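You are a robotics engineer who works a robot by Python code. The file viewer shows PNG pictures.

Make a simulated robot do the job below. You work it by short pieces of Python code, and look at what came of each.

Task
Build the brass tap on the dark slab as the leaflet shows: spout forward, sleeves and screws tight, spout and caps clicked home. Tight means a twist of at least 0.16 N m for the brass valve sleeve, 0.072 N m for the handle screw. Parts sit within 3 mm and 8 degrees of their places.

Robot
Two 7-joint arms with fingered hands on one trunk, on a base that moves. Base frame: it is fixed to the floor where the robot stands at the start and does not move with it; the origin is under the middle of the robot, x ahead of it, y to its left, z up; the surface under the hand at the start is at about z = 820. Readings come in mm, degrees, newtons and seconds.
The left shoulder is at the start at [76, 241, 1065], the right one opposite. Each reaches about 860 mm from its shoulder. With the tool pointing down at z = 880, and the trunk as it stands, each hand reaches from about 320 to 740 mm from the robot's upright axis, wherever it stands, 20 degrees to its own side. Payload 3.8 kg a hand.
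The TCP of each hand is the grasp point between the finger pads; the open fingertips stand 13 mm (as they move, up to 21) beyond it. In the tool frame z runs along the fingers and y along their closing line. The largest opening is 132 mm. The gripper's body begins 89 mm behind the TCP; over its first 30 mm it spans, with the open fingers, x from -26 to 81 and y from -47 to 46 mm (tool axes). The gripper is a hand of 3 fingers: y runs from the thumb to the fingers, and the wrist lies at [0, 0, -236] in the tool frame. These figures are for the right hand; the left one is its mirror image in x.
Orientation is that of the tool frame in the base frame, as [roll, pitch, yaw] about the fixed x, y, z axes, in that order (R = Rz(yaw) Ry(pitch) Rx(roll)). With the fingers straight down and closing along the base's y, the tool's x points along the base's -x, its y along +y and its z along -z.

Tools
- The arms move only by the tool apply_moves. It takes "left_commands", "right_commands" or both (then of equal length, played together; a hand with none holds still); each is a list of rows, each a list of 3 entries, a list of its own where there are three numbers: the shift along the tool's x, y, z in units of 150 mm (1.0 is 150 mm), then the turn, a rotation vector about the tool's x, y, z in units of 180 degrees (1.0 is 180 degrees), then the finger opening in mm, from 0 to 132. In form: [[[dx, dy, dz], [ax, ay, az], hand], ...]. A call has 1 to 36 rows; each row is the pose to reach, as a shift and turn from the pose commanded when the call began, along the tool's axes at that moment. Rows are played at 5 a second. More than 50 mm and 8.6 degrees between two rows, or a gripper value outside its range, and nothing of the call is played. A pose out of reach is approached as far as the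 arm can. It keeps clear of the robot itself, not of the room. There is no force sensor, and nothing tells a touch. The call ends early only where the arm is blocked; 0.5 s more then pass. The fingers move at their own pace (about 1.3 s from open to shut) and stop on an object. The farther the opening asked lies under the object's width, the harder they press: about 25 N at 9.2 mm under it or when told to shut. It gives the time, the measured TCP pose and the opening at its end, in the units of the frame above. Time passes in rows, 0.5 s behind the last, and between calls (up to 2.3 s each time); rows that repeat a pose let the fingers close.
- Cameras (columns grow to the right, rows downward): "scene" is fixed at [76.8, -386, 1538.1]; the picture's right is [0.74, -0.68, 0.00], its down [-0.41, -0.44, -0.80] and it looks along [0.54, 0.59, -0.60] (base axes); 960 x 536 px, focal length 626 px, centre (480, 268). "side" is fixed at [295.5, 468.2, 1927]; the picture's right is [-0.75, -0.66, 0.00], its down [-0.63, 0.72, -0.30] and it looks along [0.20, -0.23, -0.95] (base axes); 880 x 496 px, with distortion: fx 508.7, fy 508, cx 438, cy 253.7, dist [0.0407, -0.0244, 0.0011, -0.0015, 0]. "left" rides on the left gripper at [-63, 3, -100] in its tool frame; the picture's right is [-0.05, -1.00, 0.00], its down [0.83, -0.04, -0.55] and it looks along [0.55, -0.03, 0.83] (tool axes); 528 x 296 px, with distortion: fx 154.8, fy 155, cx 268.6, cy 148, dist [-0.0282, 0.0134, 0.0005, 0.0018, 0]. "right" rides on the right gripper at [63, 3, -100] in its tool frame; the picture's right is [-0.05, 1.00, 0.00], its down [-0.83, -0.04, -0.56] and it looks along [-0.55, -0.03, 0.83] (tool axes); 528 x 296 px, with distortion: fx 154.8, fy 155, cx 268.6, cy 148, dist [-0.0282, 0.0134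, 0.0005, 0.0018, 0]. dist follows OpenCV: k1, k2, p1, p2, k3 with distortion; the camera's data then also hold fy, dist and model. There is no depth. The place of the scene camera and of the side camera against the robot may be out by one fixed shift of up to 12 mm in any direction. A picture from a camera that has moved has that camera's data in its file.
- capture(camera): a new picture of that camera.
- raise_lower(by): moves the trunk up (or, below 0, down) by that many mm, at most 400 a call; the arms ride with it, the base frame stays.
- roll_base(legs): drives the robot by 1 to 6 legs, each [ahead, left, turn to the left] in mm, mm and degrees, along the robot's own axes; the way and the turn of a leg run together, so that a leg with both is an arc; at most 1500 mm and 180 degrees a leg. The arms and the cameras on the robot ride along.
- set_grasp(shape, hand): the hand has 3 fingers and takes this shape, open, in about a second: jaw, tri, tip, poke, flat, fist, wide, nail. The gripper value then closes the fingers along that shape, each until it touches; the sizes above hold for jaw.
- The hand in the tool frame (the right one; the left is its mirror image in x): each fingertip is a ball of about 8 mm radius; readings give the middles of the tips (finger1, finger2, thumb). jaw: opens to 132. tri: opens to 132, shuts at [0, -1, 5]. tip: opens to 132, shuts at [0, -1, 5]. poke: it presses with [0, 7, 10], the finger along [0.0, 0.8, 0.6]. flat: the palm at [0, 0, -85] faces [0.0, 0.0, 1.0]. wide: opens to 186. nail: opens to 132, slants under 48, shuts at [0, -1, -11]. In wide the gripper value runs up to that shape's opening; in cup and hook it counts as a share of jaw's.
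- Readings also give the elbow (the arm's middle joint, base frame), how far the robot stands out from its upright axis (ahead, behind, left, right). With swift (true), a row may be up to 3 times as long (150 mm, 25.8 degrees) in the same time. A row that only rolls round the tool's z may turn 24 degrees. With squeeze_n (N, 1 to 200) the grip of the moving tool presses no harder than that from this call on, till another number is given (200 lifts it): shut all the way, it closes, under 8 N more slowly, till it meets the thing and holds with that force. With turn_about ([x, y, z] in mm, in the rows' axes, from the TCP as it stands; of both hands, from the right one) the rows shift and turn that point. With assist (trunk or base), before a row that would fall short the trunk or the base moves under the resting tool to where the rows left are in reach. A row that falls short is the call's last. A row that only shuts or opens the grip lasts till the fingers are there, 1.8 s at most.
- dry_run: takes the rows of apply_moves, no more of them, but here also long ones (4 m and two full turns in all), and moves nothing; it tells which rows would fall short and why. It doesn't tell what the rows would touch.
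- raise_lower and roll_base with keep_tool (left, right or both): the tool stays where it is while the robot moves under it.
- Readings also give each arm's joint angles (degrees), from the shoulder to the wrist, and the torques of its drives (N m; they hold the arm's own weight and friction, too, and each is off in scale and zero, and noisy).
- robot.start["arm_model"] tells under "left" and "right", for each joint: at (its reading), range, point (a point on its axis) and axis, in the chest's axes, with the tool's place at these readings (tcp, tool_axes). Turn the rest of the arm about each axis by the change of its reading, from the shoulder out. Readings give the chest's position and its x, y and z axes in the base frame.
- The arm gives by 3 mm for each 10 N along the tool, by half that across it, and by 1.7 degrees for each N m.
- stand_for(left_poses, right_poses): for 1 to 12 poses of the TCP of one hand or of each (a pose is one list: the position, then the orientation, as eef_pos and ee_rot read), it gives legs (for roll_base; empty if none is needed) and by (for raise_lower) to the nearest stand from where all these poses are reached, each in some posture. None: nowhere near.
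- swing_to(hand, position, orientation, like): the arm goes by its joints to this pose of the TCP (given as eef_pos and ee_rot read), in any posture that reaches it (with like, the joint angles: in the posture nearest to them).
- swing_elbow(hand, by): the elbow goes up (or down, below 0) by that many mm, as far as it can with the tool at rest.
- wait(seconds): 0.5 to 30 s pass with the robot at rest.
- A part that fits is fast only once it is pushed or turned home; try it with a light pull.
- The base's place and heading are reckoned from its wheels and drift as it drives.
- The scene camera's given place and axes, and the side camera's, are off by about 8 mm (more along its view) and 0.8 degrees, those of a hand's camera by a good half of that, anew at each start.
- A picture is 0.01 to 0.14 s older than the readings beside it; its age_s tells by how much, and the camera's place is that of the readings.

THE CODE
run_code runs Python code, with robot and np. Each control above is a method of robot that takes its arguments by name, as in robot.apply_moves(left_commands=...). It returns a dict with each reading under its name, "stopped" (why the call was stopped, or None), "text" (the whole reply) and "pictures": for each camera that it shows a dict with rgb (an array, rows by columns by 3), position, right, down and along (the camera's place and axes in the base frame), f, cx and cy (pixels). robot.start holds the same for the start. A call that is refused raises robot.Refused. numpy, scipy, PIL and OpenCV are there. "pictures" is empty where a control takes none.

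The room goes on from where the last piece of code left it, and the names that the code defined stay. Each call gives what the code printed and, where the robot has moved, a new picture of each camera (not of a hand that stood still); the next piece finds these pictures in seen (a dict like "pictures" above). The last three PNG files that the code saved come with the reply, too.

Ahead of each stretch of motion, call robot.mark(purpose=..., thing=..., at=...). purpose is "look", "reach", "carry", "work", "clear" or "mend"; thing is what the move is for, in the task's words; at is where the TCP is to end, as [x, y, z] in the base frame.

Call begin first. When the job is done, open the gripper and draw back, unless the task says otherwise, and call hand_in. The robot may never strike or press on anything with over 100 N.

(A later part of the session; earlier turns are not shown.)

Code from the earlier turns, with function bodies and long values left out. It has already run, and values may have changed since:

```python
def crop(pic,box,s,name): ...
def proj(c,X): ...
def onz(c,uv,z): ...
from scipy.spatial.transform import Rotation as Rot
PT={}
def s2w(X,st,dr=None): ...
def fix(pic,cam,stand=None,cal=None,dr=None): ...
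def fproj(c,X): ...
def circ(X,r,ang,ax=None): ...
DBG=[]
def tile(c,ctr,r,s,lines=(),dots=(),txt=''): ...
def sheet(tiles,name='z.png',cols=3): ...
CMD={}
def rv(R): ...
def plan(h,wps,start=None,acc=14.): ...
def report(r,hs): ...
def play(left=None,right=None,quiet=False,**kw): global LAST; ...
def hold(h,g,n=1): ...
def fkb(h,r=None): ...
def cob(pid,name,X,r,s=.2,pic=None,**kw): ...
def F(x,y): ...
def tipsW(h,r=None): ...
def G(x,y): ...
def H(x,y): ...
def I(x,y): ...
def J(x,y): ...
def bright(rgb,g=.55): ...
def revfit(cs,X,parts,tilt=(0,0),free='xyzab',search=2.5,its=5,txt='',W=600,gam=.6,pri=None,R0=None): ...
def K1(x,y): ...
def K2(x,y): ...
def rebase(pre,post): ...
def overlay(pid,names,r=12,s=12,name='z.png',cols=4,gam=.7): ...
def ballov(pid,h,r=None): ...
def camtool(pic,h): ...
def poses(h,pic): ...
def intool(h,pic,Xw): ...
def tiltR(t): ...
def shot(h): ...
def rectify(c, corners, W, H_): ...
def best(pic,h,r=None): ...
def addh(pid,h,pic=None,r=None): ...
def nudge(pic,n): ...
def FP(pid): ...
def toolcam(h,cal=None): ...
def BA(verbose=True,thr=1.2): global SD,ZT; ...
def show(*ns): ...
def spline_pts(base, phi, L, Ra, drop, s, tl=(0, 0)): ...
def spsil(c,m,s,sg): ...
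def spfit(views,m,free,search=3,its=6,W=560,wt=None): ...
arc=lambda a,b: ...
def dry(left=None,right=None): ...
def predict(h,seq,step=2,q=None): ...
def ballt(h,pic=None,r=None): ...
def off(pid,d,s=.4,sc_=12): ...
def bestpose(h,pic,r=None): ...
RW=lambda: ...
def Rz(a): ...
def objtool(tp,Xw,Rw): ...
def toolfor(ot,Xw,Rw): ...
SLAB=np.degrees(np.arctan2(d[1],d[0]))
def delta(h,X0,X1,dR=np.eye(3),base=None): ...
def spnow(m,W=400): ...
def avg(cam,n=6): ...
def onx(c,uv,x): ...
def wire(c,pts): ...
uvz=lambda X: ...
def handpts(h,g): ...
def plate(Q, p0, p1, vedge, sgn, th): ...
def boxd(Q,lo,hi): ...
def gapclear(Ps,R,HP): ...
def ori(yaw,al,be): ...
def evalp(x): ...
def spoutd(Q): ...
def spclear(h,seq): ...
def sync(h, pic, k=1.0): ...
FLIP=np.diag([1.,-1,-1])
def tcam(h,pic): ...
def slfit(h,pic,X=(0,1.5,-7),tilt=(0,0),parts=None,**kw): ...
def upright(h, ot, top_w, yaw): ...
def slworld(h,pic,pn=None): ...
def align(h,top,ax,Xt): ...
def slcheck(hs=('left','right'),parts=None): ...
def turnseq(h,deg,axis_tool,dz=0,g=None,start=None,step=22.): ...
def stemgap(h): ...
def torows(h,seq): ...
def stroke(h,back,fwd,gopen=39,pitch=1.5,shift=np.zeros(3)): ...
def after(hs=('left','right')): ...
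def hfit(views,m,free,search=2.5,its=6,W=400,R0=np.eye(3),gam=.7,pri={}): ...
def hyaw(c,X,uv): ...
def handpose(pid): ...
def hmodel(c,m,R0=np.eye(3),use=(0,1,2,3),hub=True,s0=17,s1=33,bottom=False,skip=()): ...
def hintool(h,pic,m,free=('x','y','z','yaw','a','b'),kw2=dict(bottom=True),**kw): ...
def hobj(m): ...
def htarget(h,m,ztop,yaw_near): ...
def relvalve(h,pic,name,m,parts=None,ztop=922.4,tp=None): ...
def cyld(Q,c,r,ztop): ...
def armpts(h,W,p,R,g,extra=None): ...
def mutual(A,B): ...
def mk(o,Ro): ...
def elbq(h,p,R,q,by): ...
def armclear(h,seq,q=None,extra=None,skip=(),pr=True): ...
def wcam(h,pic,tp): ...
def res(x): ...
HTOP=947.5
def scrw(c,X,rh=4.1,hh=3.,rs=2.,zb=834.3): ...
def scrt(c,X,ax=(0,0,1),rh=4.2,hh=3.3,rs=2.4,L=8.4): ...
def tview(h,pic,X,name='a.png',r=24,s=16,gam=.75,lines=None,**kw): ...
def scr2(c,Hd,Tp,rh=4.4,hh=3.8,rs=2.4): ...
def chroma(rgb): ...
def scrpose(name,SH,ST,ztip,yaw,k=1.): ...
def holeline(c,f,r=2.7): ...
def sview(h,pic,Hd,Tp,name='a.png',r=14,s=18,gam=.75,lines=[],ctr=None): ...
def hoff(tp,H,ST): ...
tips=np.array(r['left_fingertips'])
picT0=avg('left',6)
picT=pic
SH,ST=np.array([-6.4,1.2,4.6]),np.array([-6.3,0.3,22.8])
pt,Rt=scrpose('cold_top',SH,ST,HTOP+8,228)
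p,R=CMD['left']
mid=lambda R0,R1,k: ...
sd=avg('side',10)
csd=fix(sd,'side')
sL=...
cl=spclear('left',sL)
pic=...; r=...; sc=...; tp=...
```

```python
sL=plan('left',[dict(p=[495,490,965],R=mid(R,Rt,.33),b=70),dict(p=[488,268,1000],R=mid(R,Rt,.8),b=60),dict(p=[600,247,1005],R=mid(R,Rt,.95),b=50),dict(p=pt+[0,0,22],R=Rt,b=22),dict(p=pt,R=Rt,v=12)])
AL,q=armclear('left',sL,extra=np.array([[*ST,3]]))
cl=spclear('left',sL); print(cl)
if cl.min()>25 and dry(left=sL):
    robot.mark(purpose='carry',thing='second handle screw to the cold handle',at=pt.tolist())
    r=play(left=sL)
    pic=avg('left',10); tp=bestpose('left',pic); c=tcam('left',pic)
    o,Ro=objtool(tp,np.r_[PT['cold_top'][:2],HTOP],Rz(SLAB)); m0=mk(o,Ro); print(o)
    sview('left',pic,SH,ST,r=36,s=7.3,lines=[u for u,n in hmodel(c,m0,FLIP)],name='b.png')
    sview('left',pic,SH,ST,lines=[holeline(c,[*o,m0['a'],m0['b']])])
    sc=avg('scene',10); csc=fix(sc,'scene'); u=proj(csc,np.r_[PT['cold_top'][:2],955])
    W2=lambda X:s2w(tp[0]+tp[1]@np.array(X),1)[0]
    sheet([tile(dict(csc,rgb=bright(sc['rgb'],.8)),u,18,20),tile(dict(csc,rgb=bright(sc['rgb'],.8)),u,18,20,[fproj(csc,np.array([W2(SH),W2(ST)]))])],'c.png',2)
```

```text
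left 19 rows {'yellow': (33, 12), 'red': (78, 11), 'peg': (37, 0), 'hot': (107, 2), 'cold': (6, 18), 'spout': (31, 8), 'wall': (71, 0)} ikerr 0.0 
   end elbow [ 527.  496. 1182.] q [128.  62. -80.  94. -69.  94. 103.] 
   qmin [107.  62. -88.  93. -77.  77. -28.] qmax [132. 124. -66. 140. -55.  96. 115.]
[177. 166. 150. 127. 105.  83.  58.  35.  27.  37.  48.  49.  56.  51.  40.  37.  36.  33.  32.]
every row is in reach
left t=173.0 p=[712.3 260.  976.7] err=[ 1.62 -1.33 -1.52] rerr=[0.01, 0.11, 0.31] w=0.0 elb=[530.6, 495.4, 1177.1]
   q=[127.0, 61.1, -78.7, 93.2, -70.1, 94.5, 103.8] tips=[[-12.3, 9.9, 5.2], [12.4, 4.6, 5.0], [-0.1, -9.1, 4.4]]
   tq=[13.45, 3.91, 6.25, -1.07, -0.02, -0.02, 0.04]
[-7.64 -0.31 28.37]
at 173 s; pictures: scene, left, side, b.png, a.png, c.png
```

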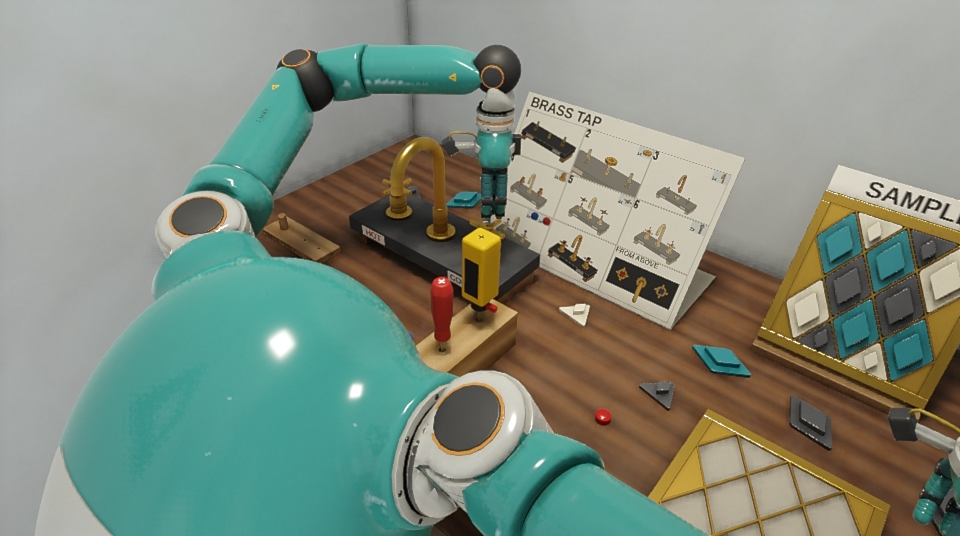

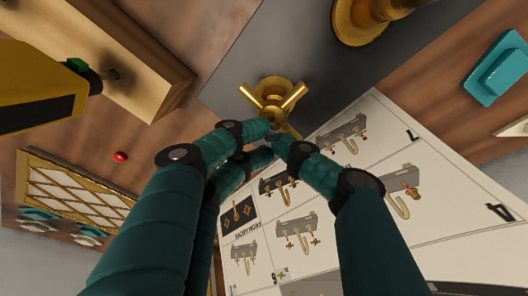

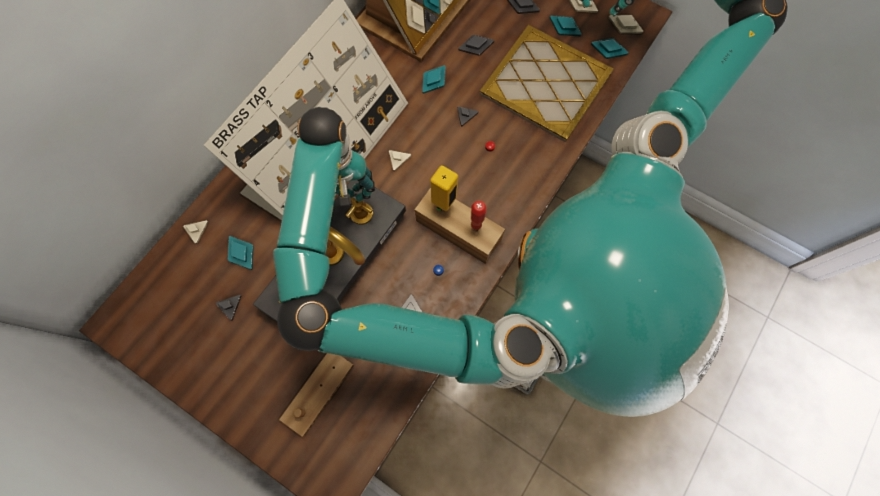

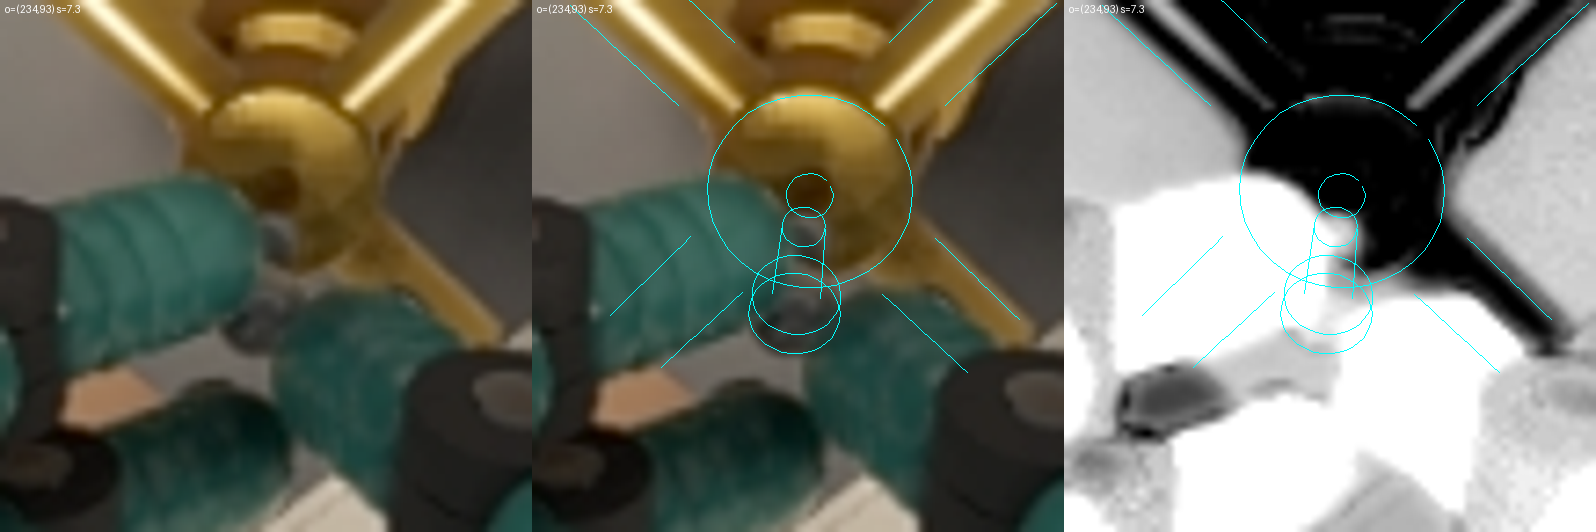

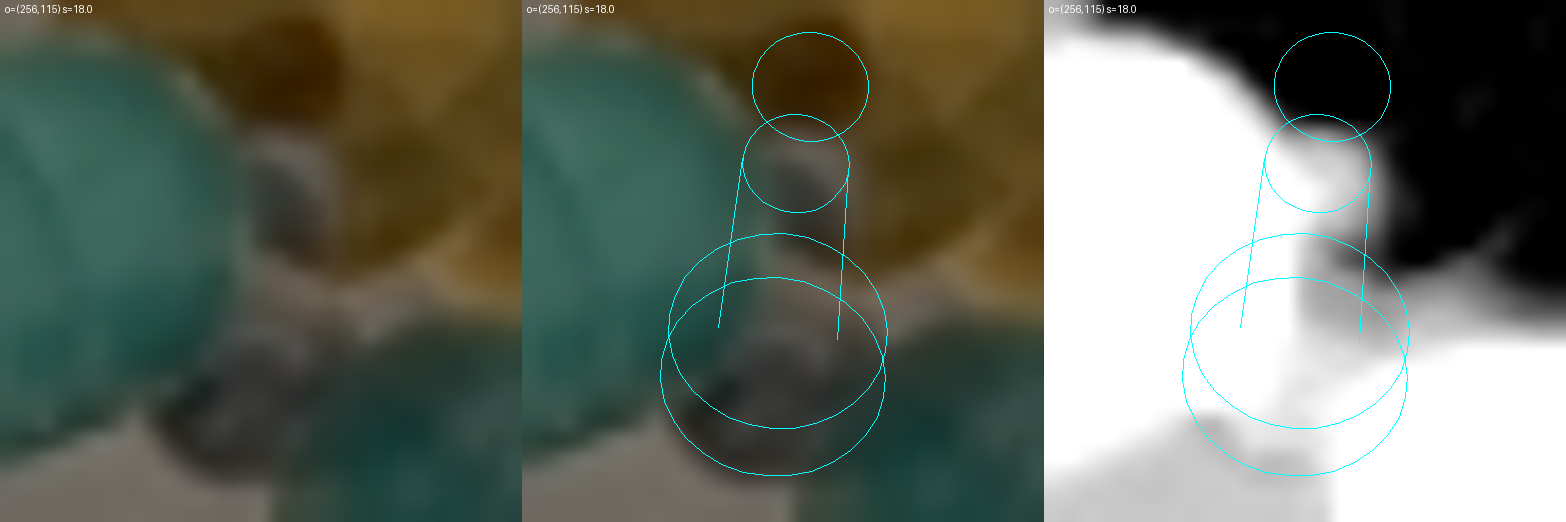

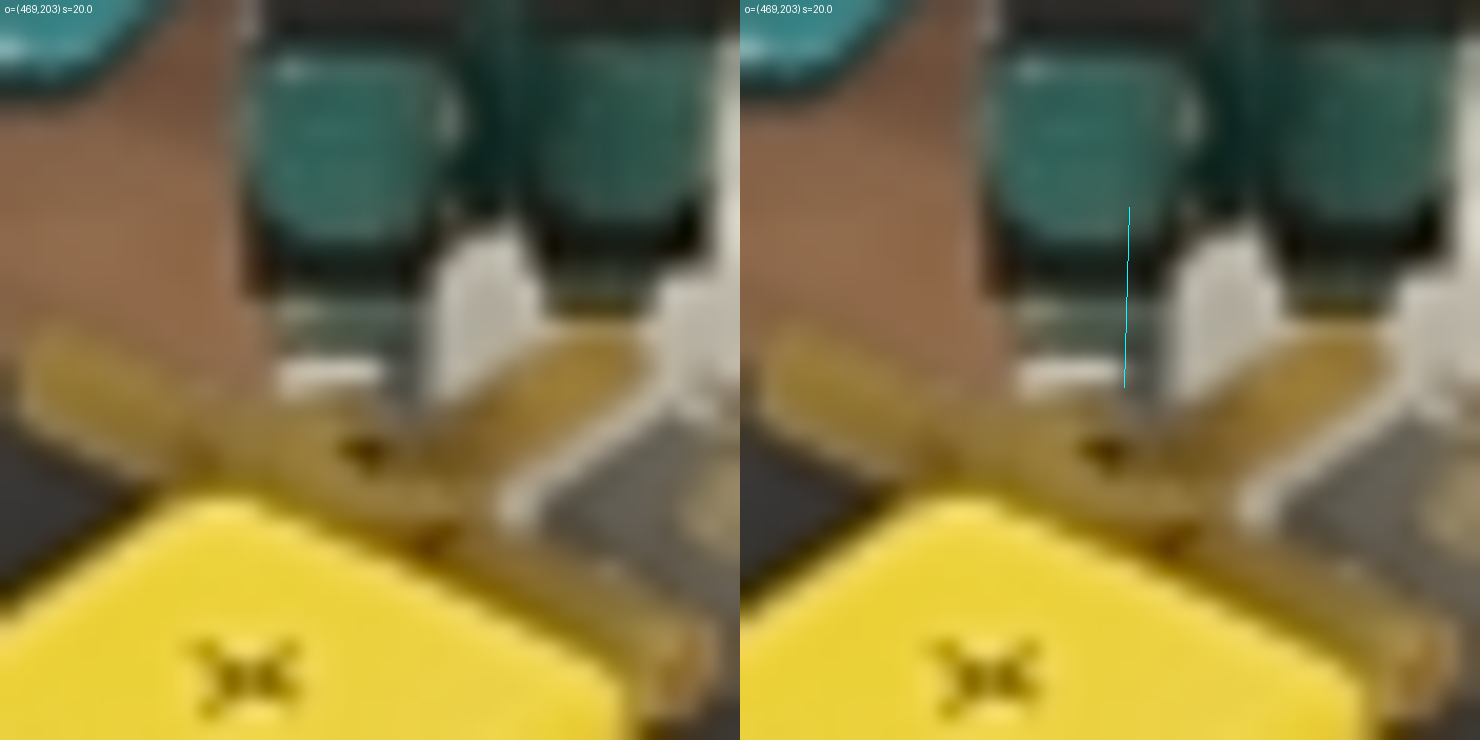

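```python
DBG.clear()
fH,e=revfit(c,[o[0]-.7,o[1],o[2]],[(2.7,0,(60,230),None),(11.76,0,(90,230),None)],tilt=(m0['a'],m0['b']),free='xy',R0=FLIP,search=1.3,W=500); print(fH,e)
SH,ST=np.array([-6.1,1.3,4.6]),np.array([-5.7,0.1,22.8])
d=hoff(tp,fH,ST); print(d)
p,R=CMD['left']; tgt=p+np.r_[d[:2]*.85,d[2]+2.3]
if abs(np.linalg.norm(d[:2])-2.7)<1:
    robot.mark(purpose='carry',thing='second handle screw into the cold handle',at=tgt.tolist())
    r=play(left=[(p+(tgt-p)*np.array([.8,.8,.4]),R,0),(tgt,R,0)])
    pic=avg('left',10); tp=bestpose('left',pic); c=tcam('left',pic)
    o,Ro=objtool(tp,np.r_[PT['cold_top'][:2],HTOP],Rz(SLAB)); m1=mk(o,Ro); print(o)
    fH2,e=revfit(c,[o[0]-.7,o[1],o[2]],[(11.76,0,(90,230),None)],tilt=(m0['a'],m0['b']),free='xy',R0=FLIP,search=2,W=500); print(fH2,e)
    sview('left',pic,SH,ST,lines=[holeline(c,fH2)])
    sc=avg('scene',10); csc=fix(sc,'scene'); u=proj(csc,np.r_[PT['cold_top'][:2],955])
    DBG.append(tile(dict(csc,rgb=bright(sc['rgb'],.8)),u,12,20))
sheet(DBG,'b.png',3)
```

```text
[-8.33 -0.28 28.37  2.8   0.36] 0.16
[-1.92  1.85 -5.57]
left t=173.7 p=[709.5 261.  974.9] err=[ 0.45 -1.9  -0.05] rerr=[-0.06, 0.04, 0.31] w=0.0 elb=[527.1, 500.2, 1177.4]
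   q=[126.8, 61.5, -78.7, 93.8, -70.1, 94.3, 103.9] tips=[[-12.3, 9.9, 5.2], [12.4, 4.6, 5.0], [-0.1, -9.1, 4.4]]
   tq=[13.15, 3.86, 6.25, -1.13, 0.0, 0.01, -0.01]
[-5.71 -0.4  26.72]
[-6.26  0.46 26.72  2.8   0.36] 0.16
at 174 s; pictures: scene, side, a.png, b.png
```

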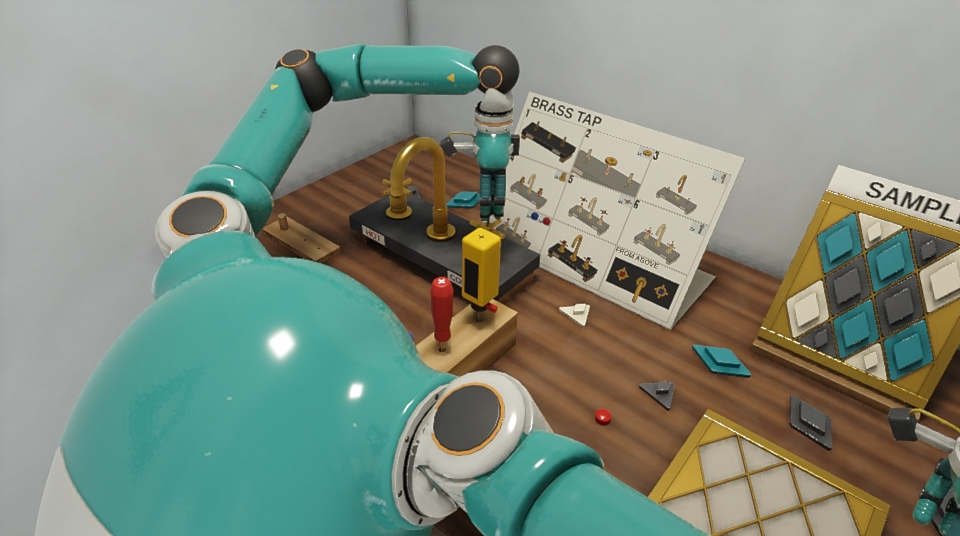

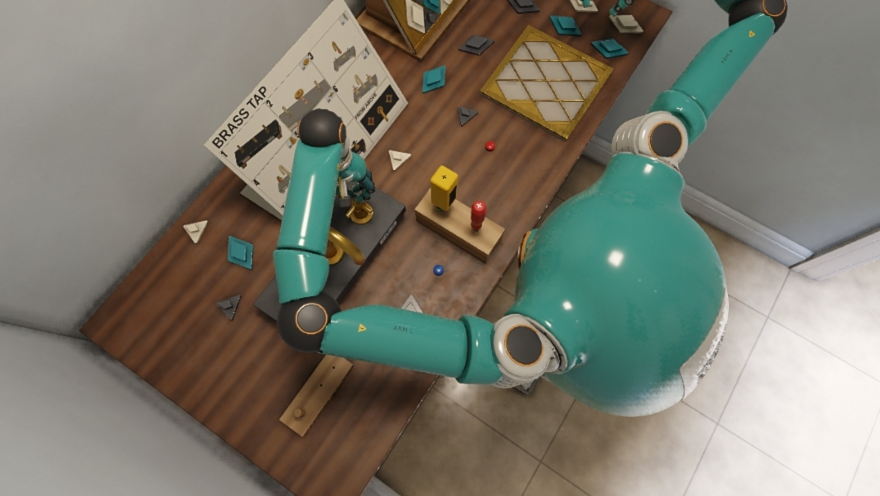

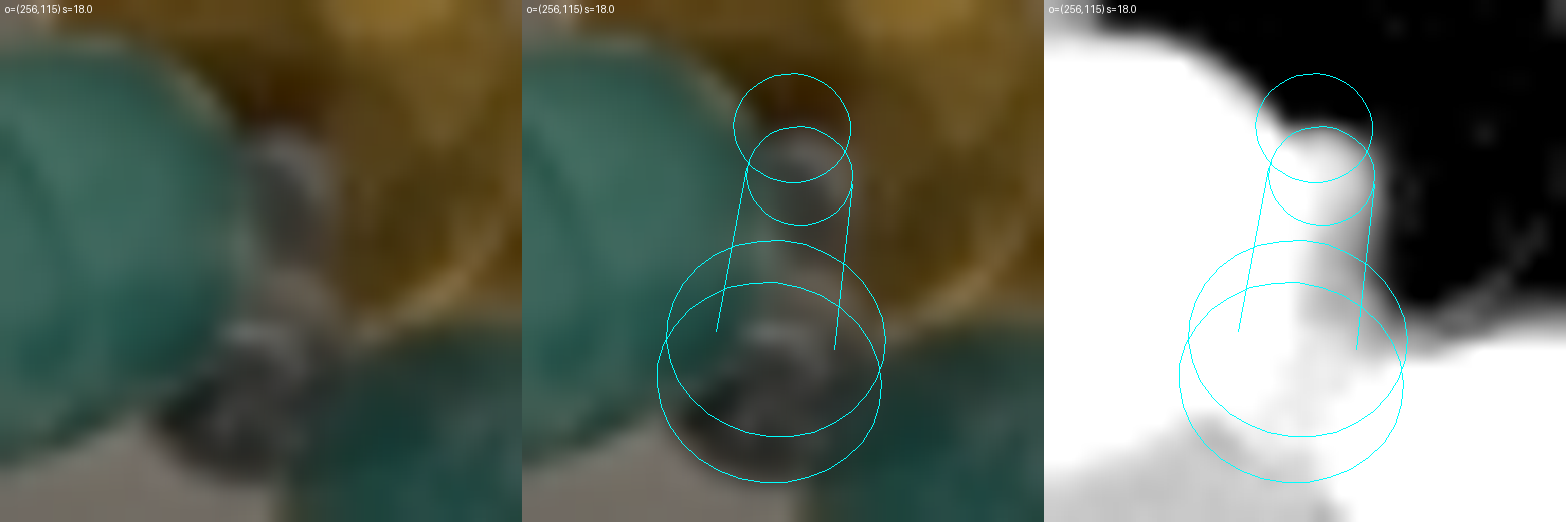

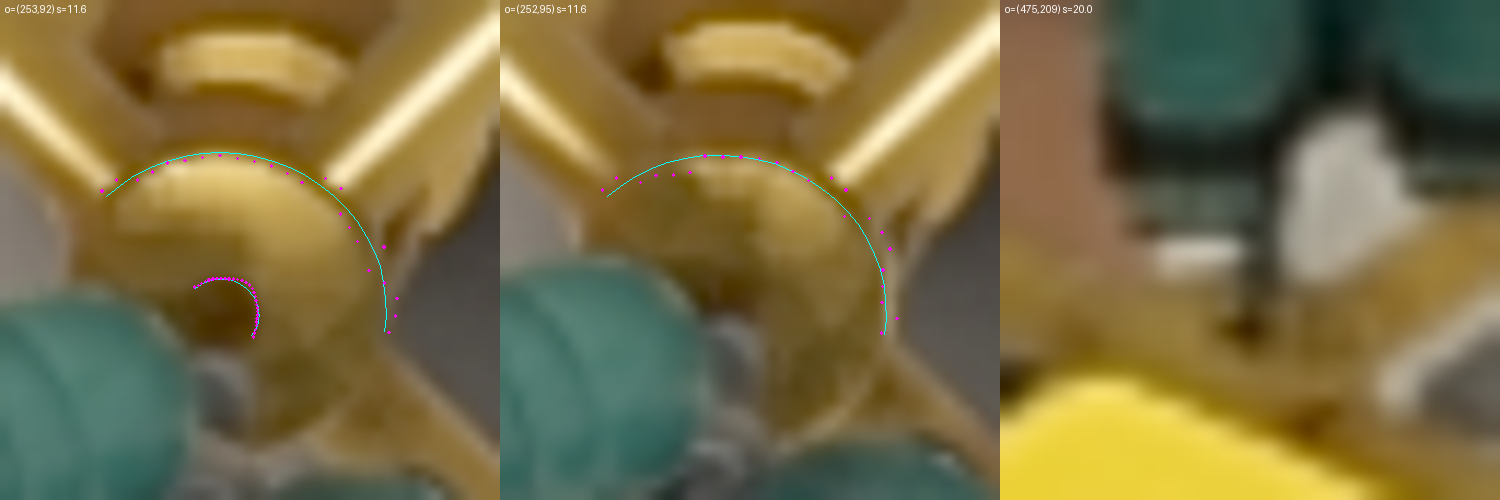

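```python
p,R=CMD['left']; sd_=R@np.array([-0.7,0.2,0]); tgt=p+np.r_[sd_[:2],-6.5]
robot.mark(purpose='carry',thing='second handle screw into the cold handle',at=tgt.tolist())
r=play(left=[(p+np.r_[sd_[:2],-z],R,0) for z in (2,4.2,6.5)])
DBG.clear()
pic=avg('left',10); tp=bestpose('left',pic); c=tcam('left',pic)
o,Ro=objtool(tp,np.r_[PT['cold_top'][:2],HTOP],Rz(SLAB)); m1=mk(o,Ro); print(o)
fH2,e=revfit(c,[o[0]-.5,o[1],o[2]],[(11.76,0,(90,230),None)],tilt=(m0['a'],m0['b']),free='xy',R0=FLIP,search=2,W=500); print(fH2,e)
sview('left',pic,SH,ST,lines=[holeline(c,fH2)])
sc=avg('scene',10); csc=fix(sc,'scene'); u=proj(csc,np.r_[PT['cold_top'][:2],955])
DBG.append(tile(dict(csc,rgb=bright(sc['rgb'],.8)),u,12,20))
sheet(DBG,'b.png',3)
```

```text
left t=174.5 p=[709.9 261.8 968.5] err=[ 1.51 -1.42  0.05] rerr=[-0.06, 0.04, 0.31] w=0.0 elb=[525.8, 497.6, 1175.4]
   q=[126.2, 61.8, -78.8, 94.6, -70.5, 93.7, 104.1] tips=[[-12.3, 9.9, 5.2], [12.4, 4.6, 5.0], [-0.1, -9.1, 4.4]]
   tq=[13.28, 3.85, 6.27, -1.08, -0.02, 0.01, 0.03]
[-4.37  0.68 20.93]
[-4.58  0.3  20.93  2.8   0.36] 0.28
at 175 s; pictures: scene, left, side, a.png, b.png
```

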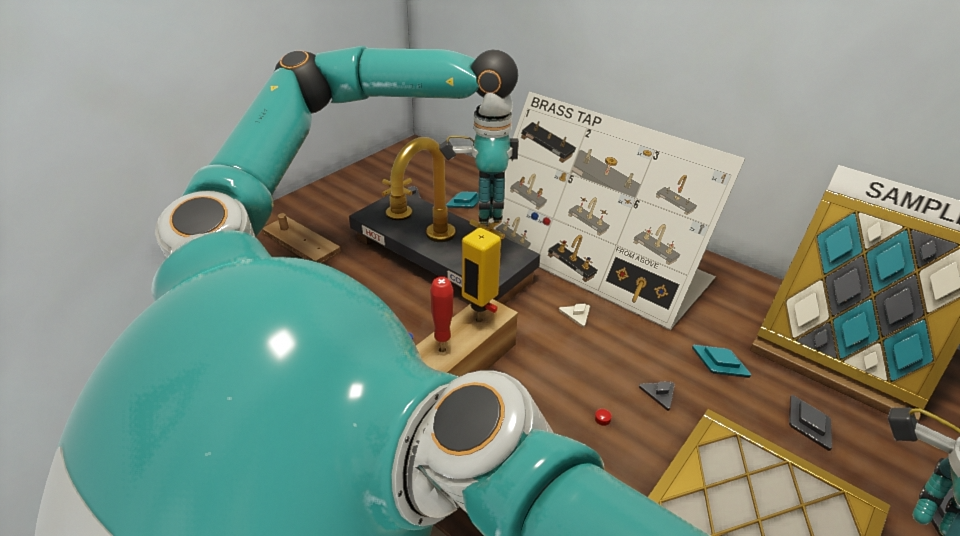

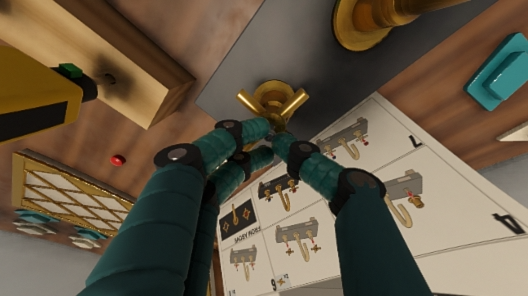

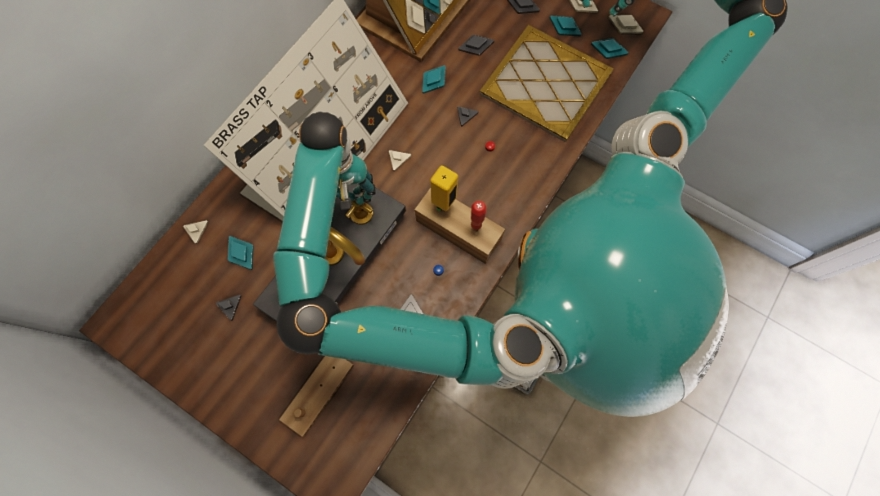

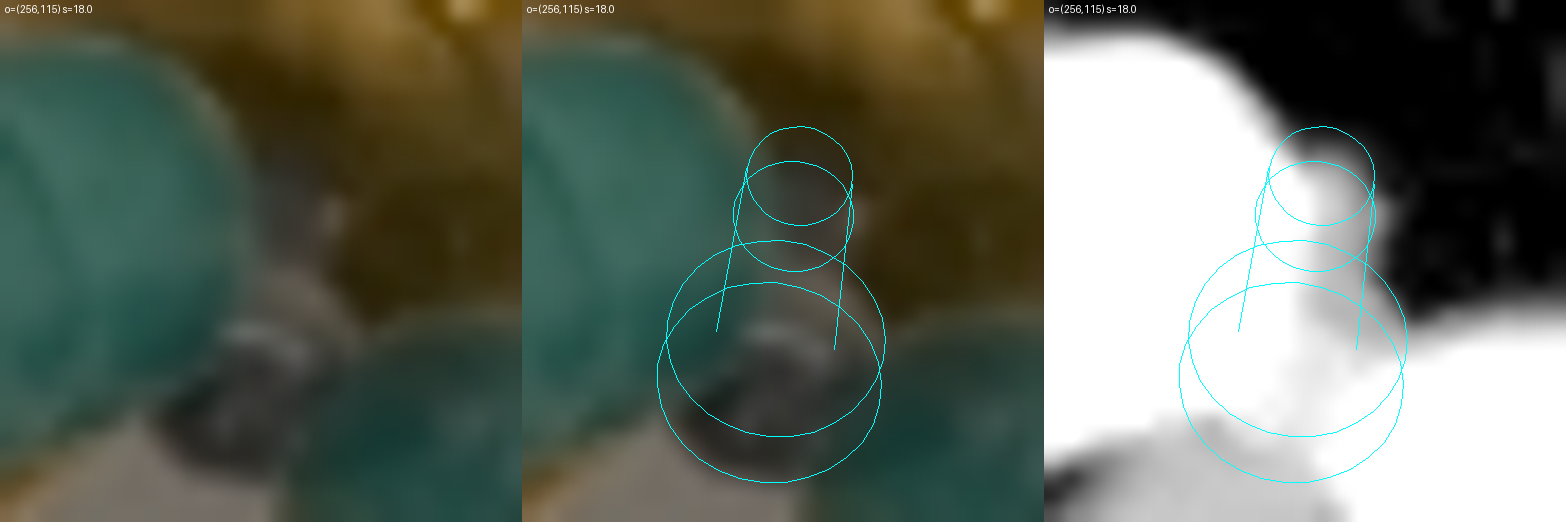

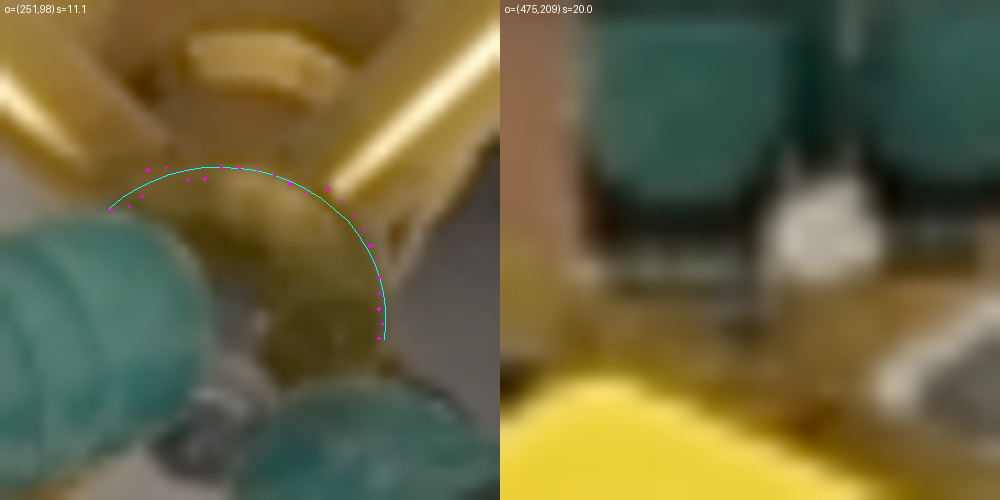

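```python
p,R=CMD['left']; sd_=R@np.array([0.4,0,0]); tgt=p+np.r_[sd_[:2],-6]
robot.mark(purpose='carry',thing='second handle screw into the cold handle',at=tgt.tolist())
r=play(left=[(p+np.r_[sd_[:2],-z],R,0) for z in (3,6)])
DBG.clear()
pic=avg('left',8); tp=bestpose('left',pic); c=tcam('left',pic)
o,Ro=objtool(tp,np.r_[PT['cold_top'][:2],HTOP],Rz(SLAB)); m1=mk(o,Ro); print(o)
sview('left',pic,SH,ST,lines=[holeline(c,[*o,m1['a'],m1['b']])])
```

```text
left t=175.4 p=[708.3 262.4 961.2] err=[-0.39 -0.55 -1.25] rerr=[0.01, 0.11, 0.31] w=0.0 elb=[527.3, 499.9, 1172.0]
   q=[125.5, 61.8, -79.0, 95.1, -71.0, 93.0, 104.3] tips=[[-12.3, 9.9, 5.2], [12.4, 4.6, 5.0], [-0.1, -9.1, 4.4]]
   tq=[13.44, 3.6, 6.22, -1.01, 0.04, 0.02, -0.02]
[-3.92  1.03 12.82]
at 175 s; pictures: scene, left, side, a.png
```

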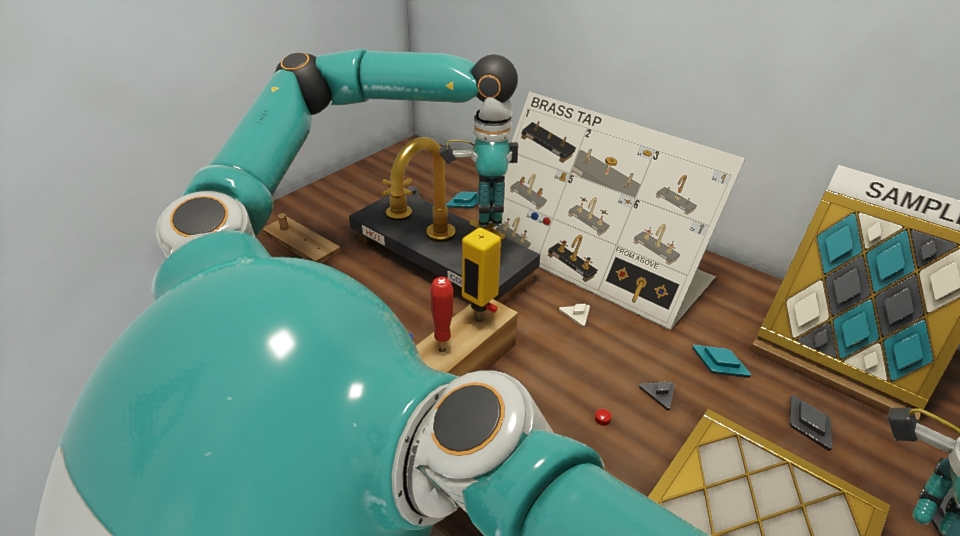

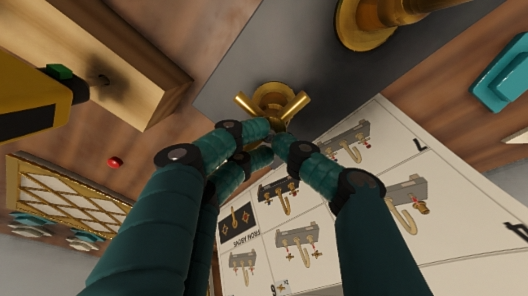

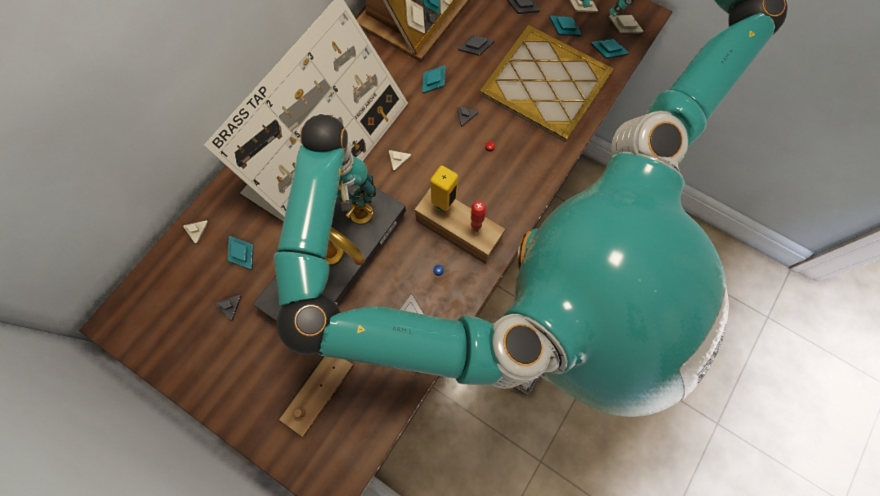

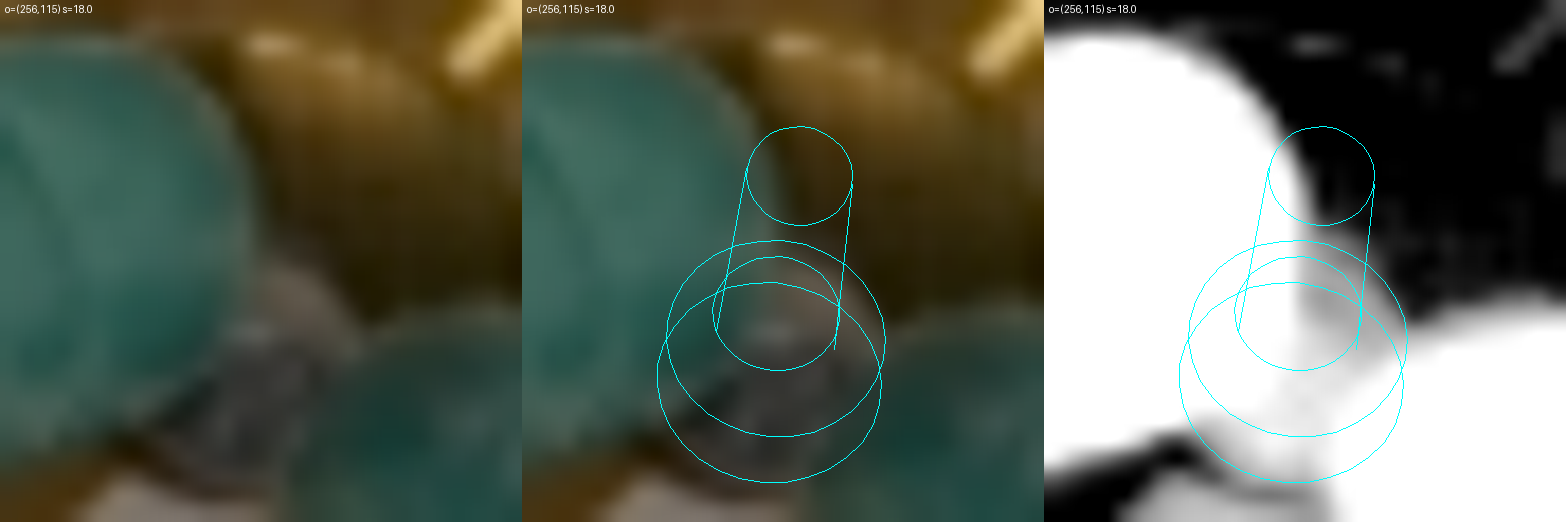

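```python
p,R=CMD['left']
robot.mark(purpose='clear',thing='let go of the second handle screw',at=(p+[0,0,12]).tolist())
r=play(left=[(p,R,18),(p+[0,0,5],R,30),(p+[0,0,12],R,44)])
pic=avg('left',12); tp=bestpose('left',pic); c=tcam('left',pic); picScrCold=pic; tpScrCold=tp
o,Ro=objtool(tp,np.r_[PT['cold_top'][:2],HTOP],Rz(SLAB)); m1=mk(o,Ro); print(o)
DBG.clear()
mC=hfit([(c,dict(bottom=True,skip=(9,)))],m1,['x','y','z','yaw'],R0=FLIP,W=500)
print(s2w(tp[0]+tp[1]@hobj(mC)[0],1)[0])
o=hobj(mC)[0]; ax=Ro[:,2]
sview('left',pic,o+ax*(2.4+1.9),o,lines=[holeline(c,[*o,m1['a'],m1['b']],11.76)],r=18,s=14)
sheet(DBG,'b.png',3)
```

```text
left t=177.3 p=[708.5 262.8 974.7] err=[-0.19 -0.15  0.25] rerr=[-0.06, 0.04, 0.31] w=41.6 elb=[528.2, 498.1, 1176.5]
   q=[126.5, 61.8, -78.4, 94.2, -70.3, 94.3, 104.0] tips=[[-11.8, 29.4, 5.1], [11.9, 29.4, 6.4], [-0.1, -31.2, 3.8]]
   tq=[13.56, 2.95, 6.23, -1.38, 0.01, 0.05, 0.0]
[-3.79  0.24 26.33]
{'x': -4.44, 'y': -0.13, 'z': 26.46, 'yaw': 139.25, 'a': 2.86, 'b': 0.26, 'ri': 2.7, 'zs': -6.63, 'rs': 4.74, 'rh': 11.76, 'hh': 17.66} 0.12
[700.79 264.45 947.35]
at 177 s; pictures: scene, left, side, a.png, b.png
```

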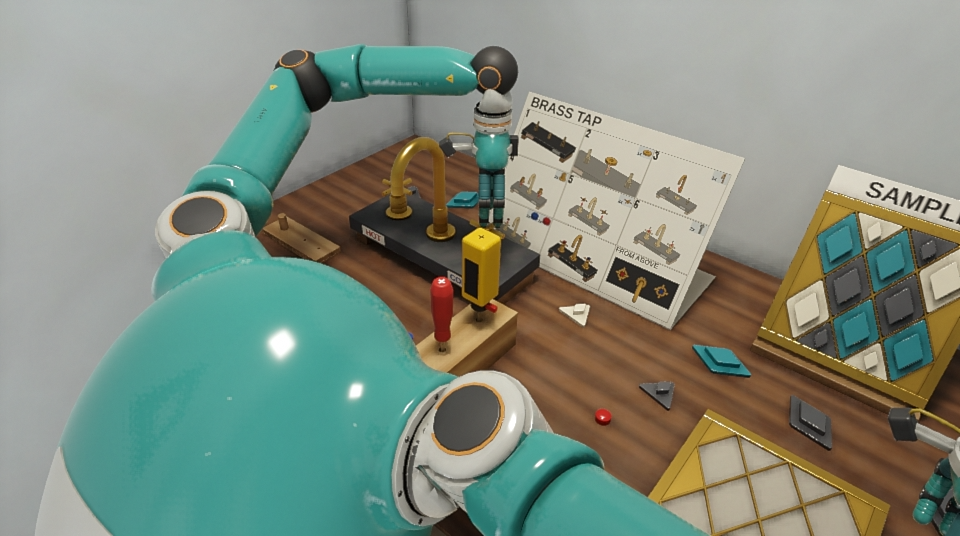

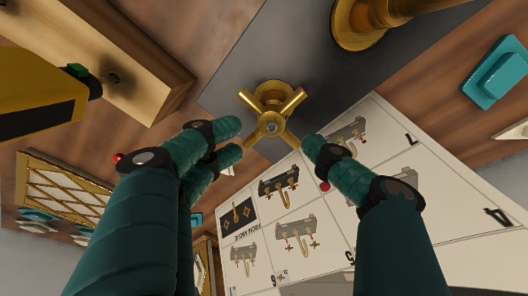

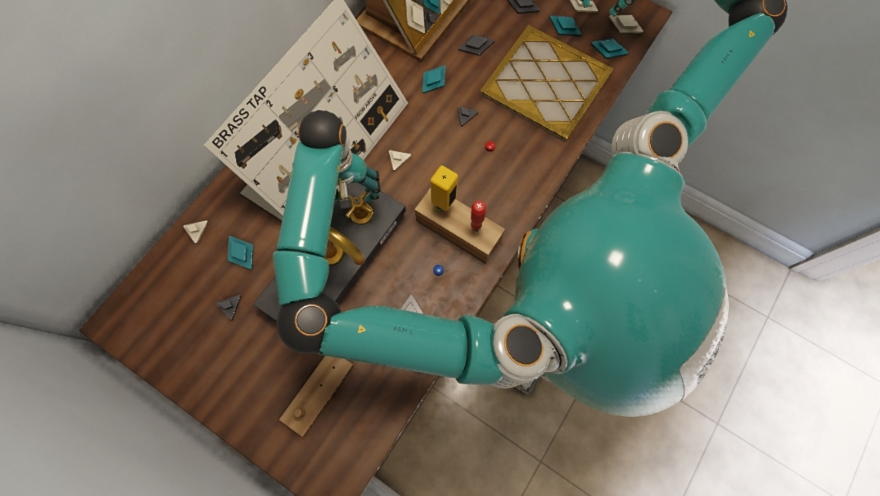

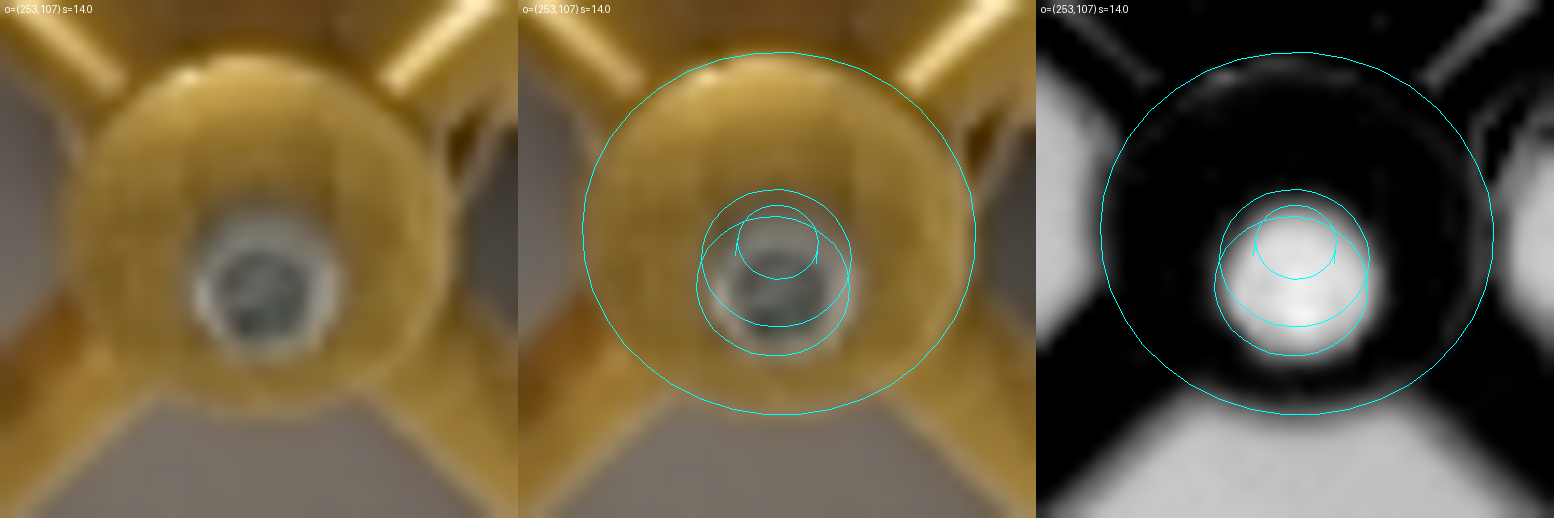

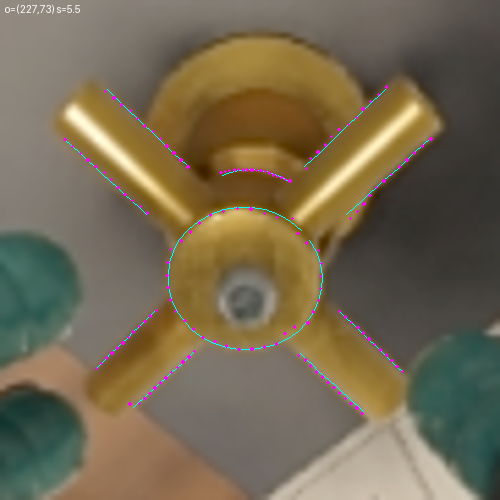

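```python
sc=avg('scene',10); csc=fix(sc,'scene'); sd=avg('side',10); csd=fix(sd,'side')
top=np.array([487.7,130.7,1015.9]); hole=np.array([484.8,129.9,889.])
prof=[(0,8.5),(4,10.5),(17,14.3),(58,14.3),(88,10),(94,10.8),(104,10.8),(107,8),(107,3),(127,3)]
def drvlines(c,top,ax,prof,rings=(0,2,3,6)):
    ax=np.array(ax)/np.linalg.norm(ax); Pc=np.array([top-ax*d for d,r in prof]); rr=np.array([r for d,r in prof]); n=np.cross(ax,Pc-c['position']); n/=np.linalg.norm(n,axis=1)[:,None]
    A=Rot.align_vectors([ax],[[0,0,1]])[0].as_matrix()
    return [fproj(c,Pc+s*rr[:,None]*n) for s in(-1,1)]+[fproj(c,circ(Pc[i],rr[i],np.arange(0,361,10),A)) for i in rings]
T=[]
for cc,r_ in ((csc,44),(csd,20),(FP('right3'),32),(FP('right4'),25)):
    u=proj(cc,top-[0,0,58]); cb=dict(cc,rgb=bright(cc['rgb'],.8))
    T.append(tile(cb,u,r_,760/(2*r_+1),drvlines(cc,top,top-hole,prof)))
sheet(T,'a.png',2)
crop(dict(rgb=bright(FP('right4')['rgb'],.8)),(240,55,300,115),14,'b.png')
```

```text
at 177 s; pictures: a.png, b.png
```

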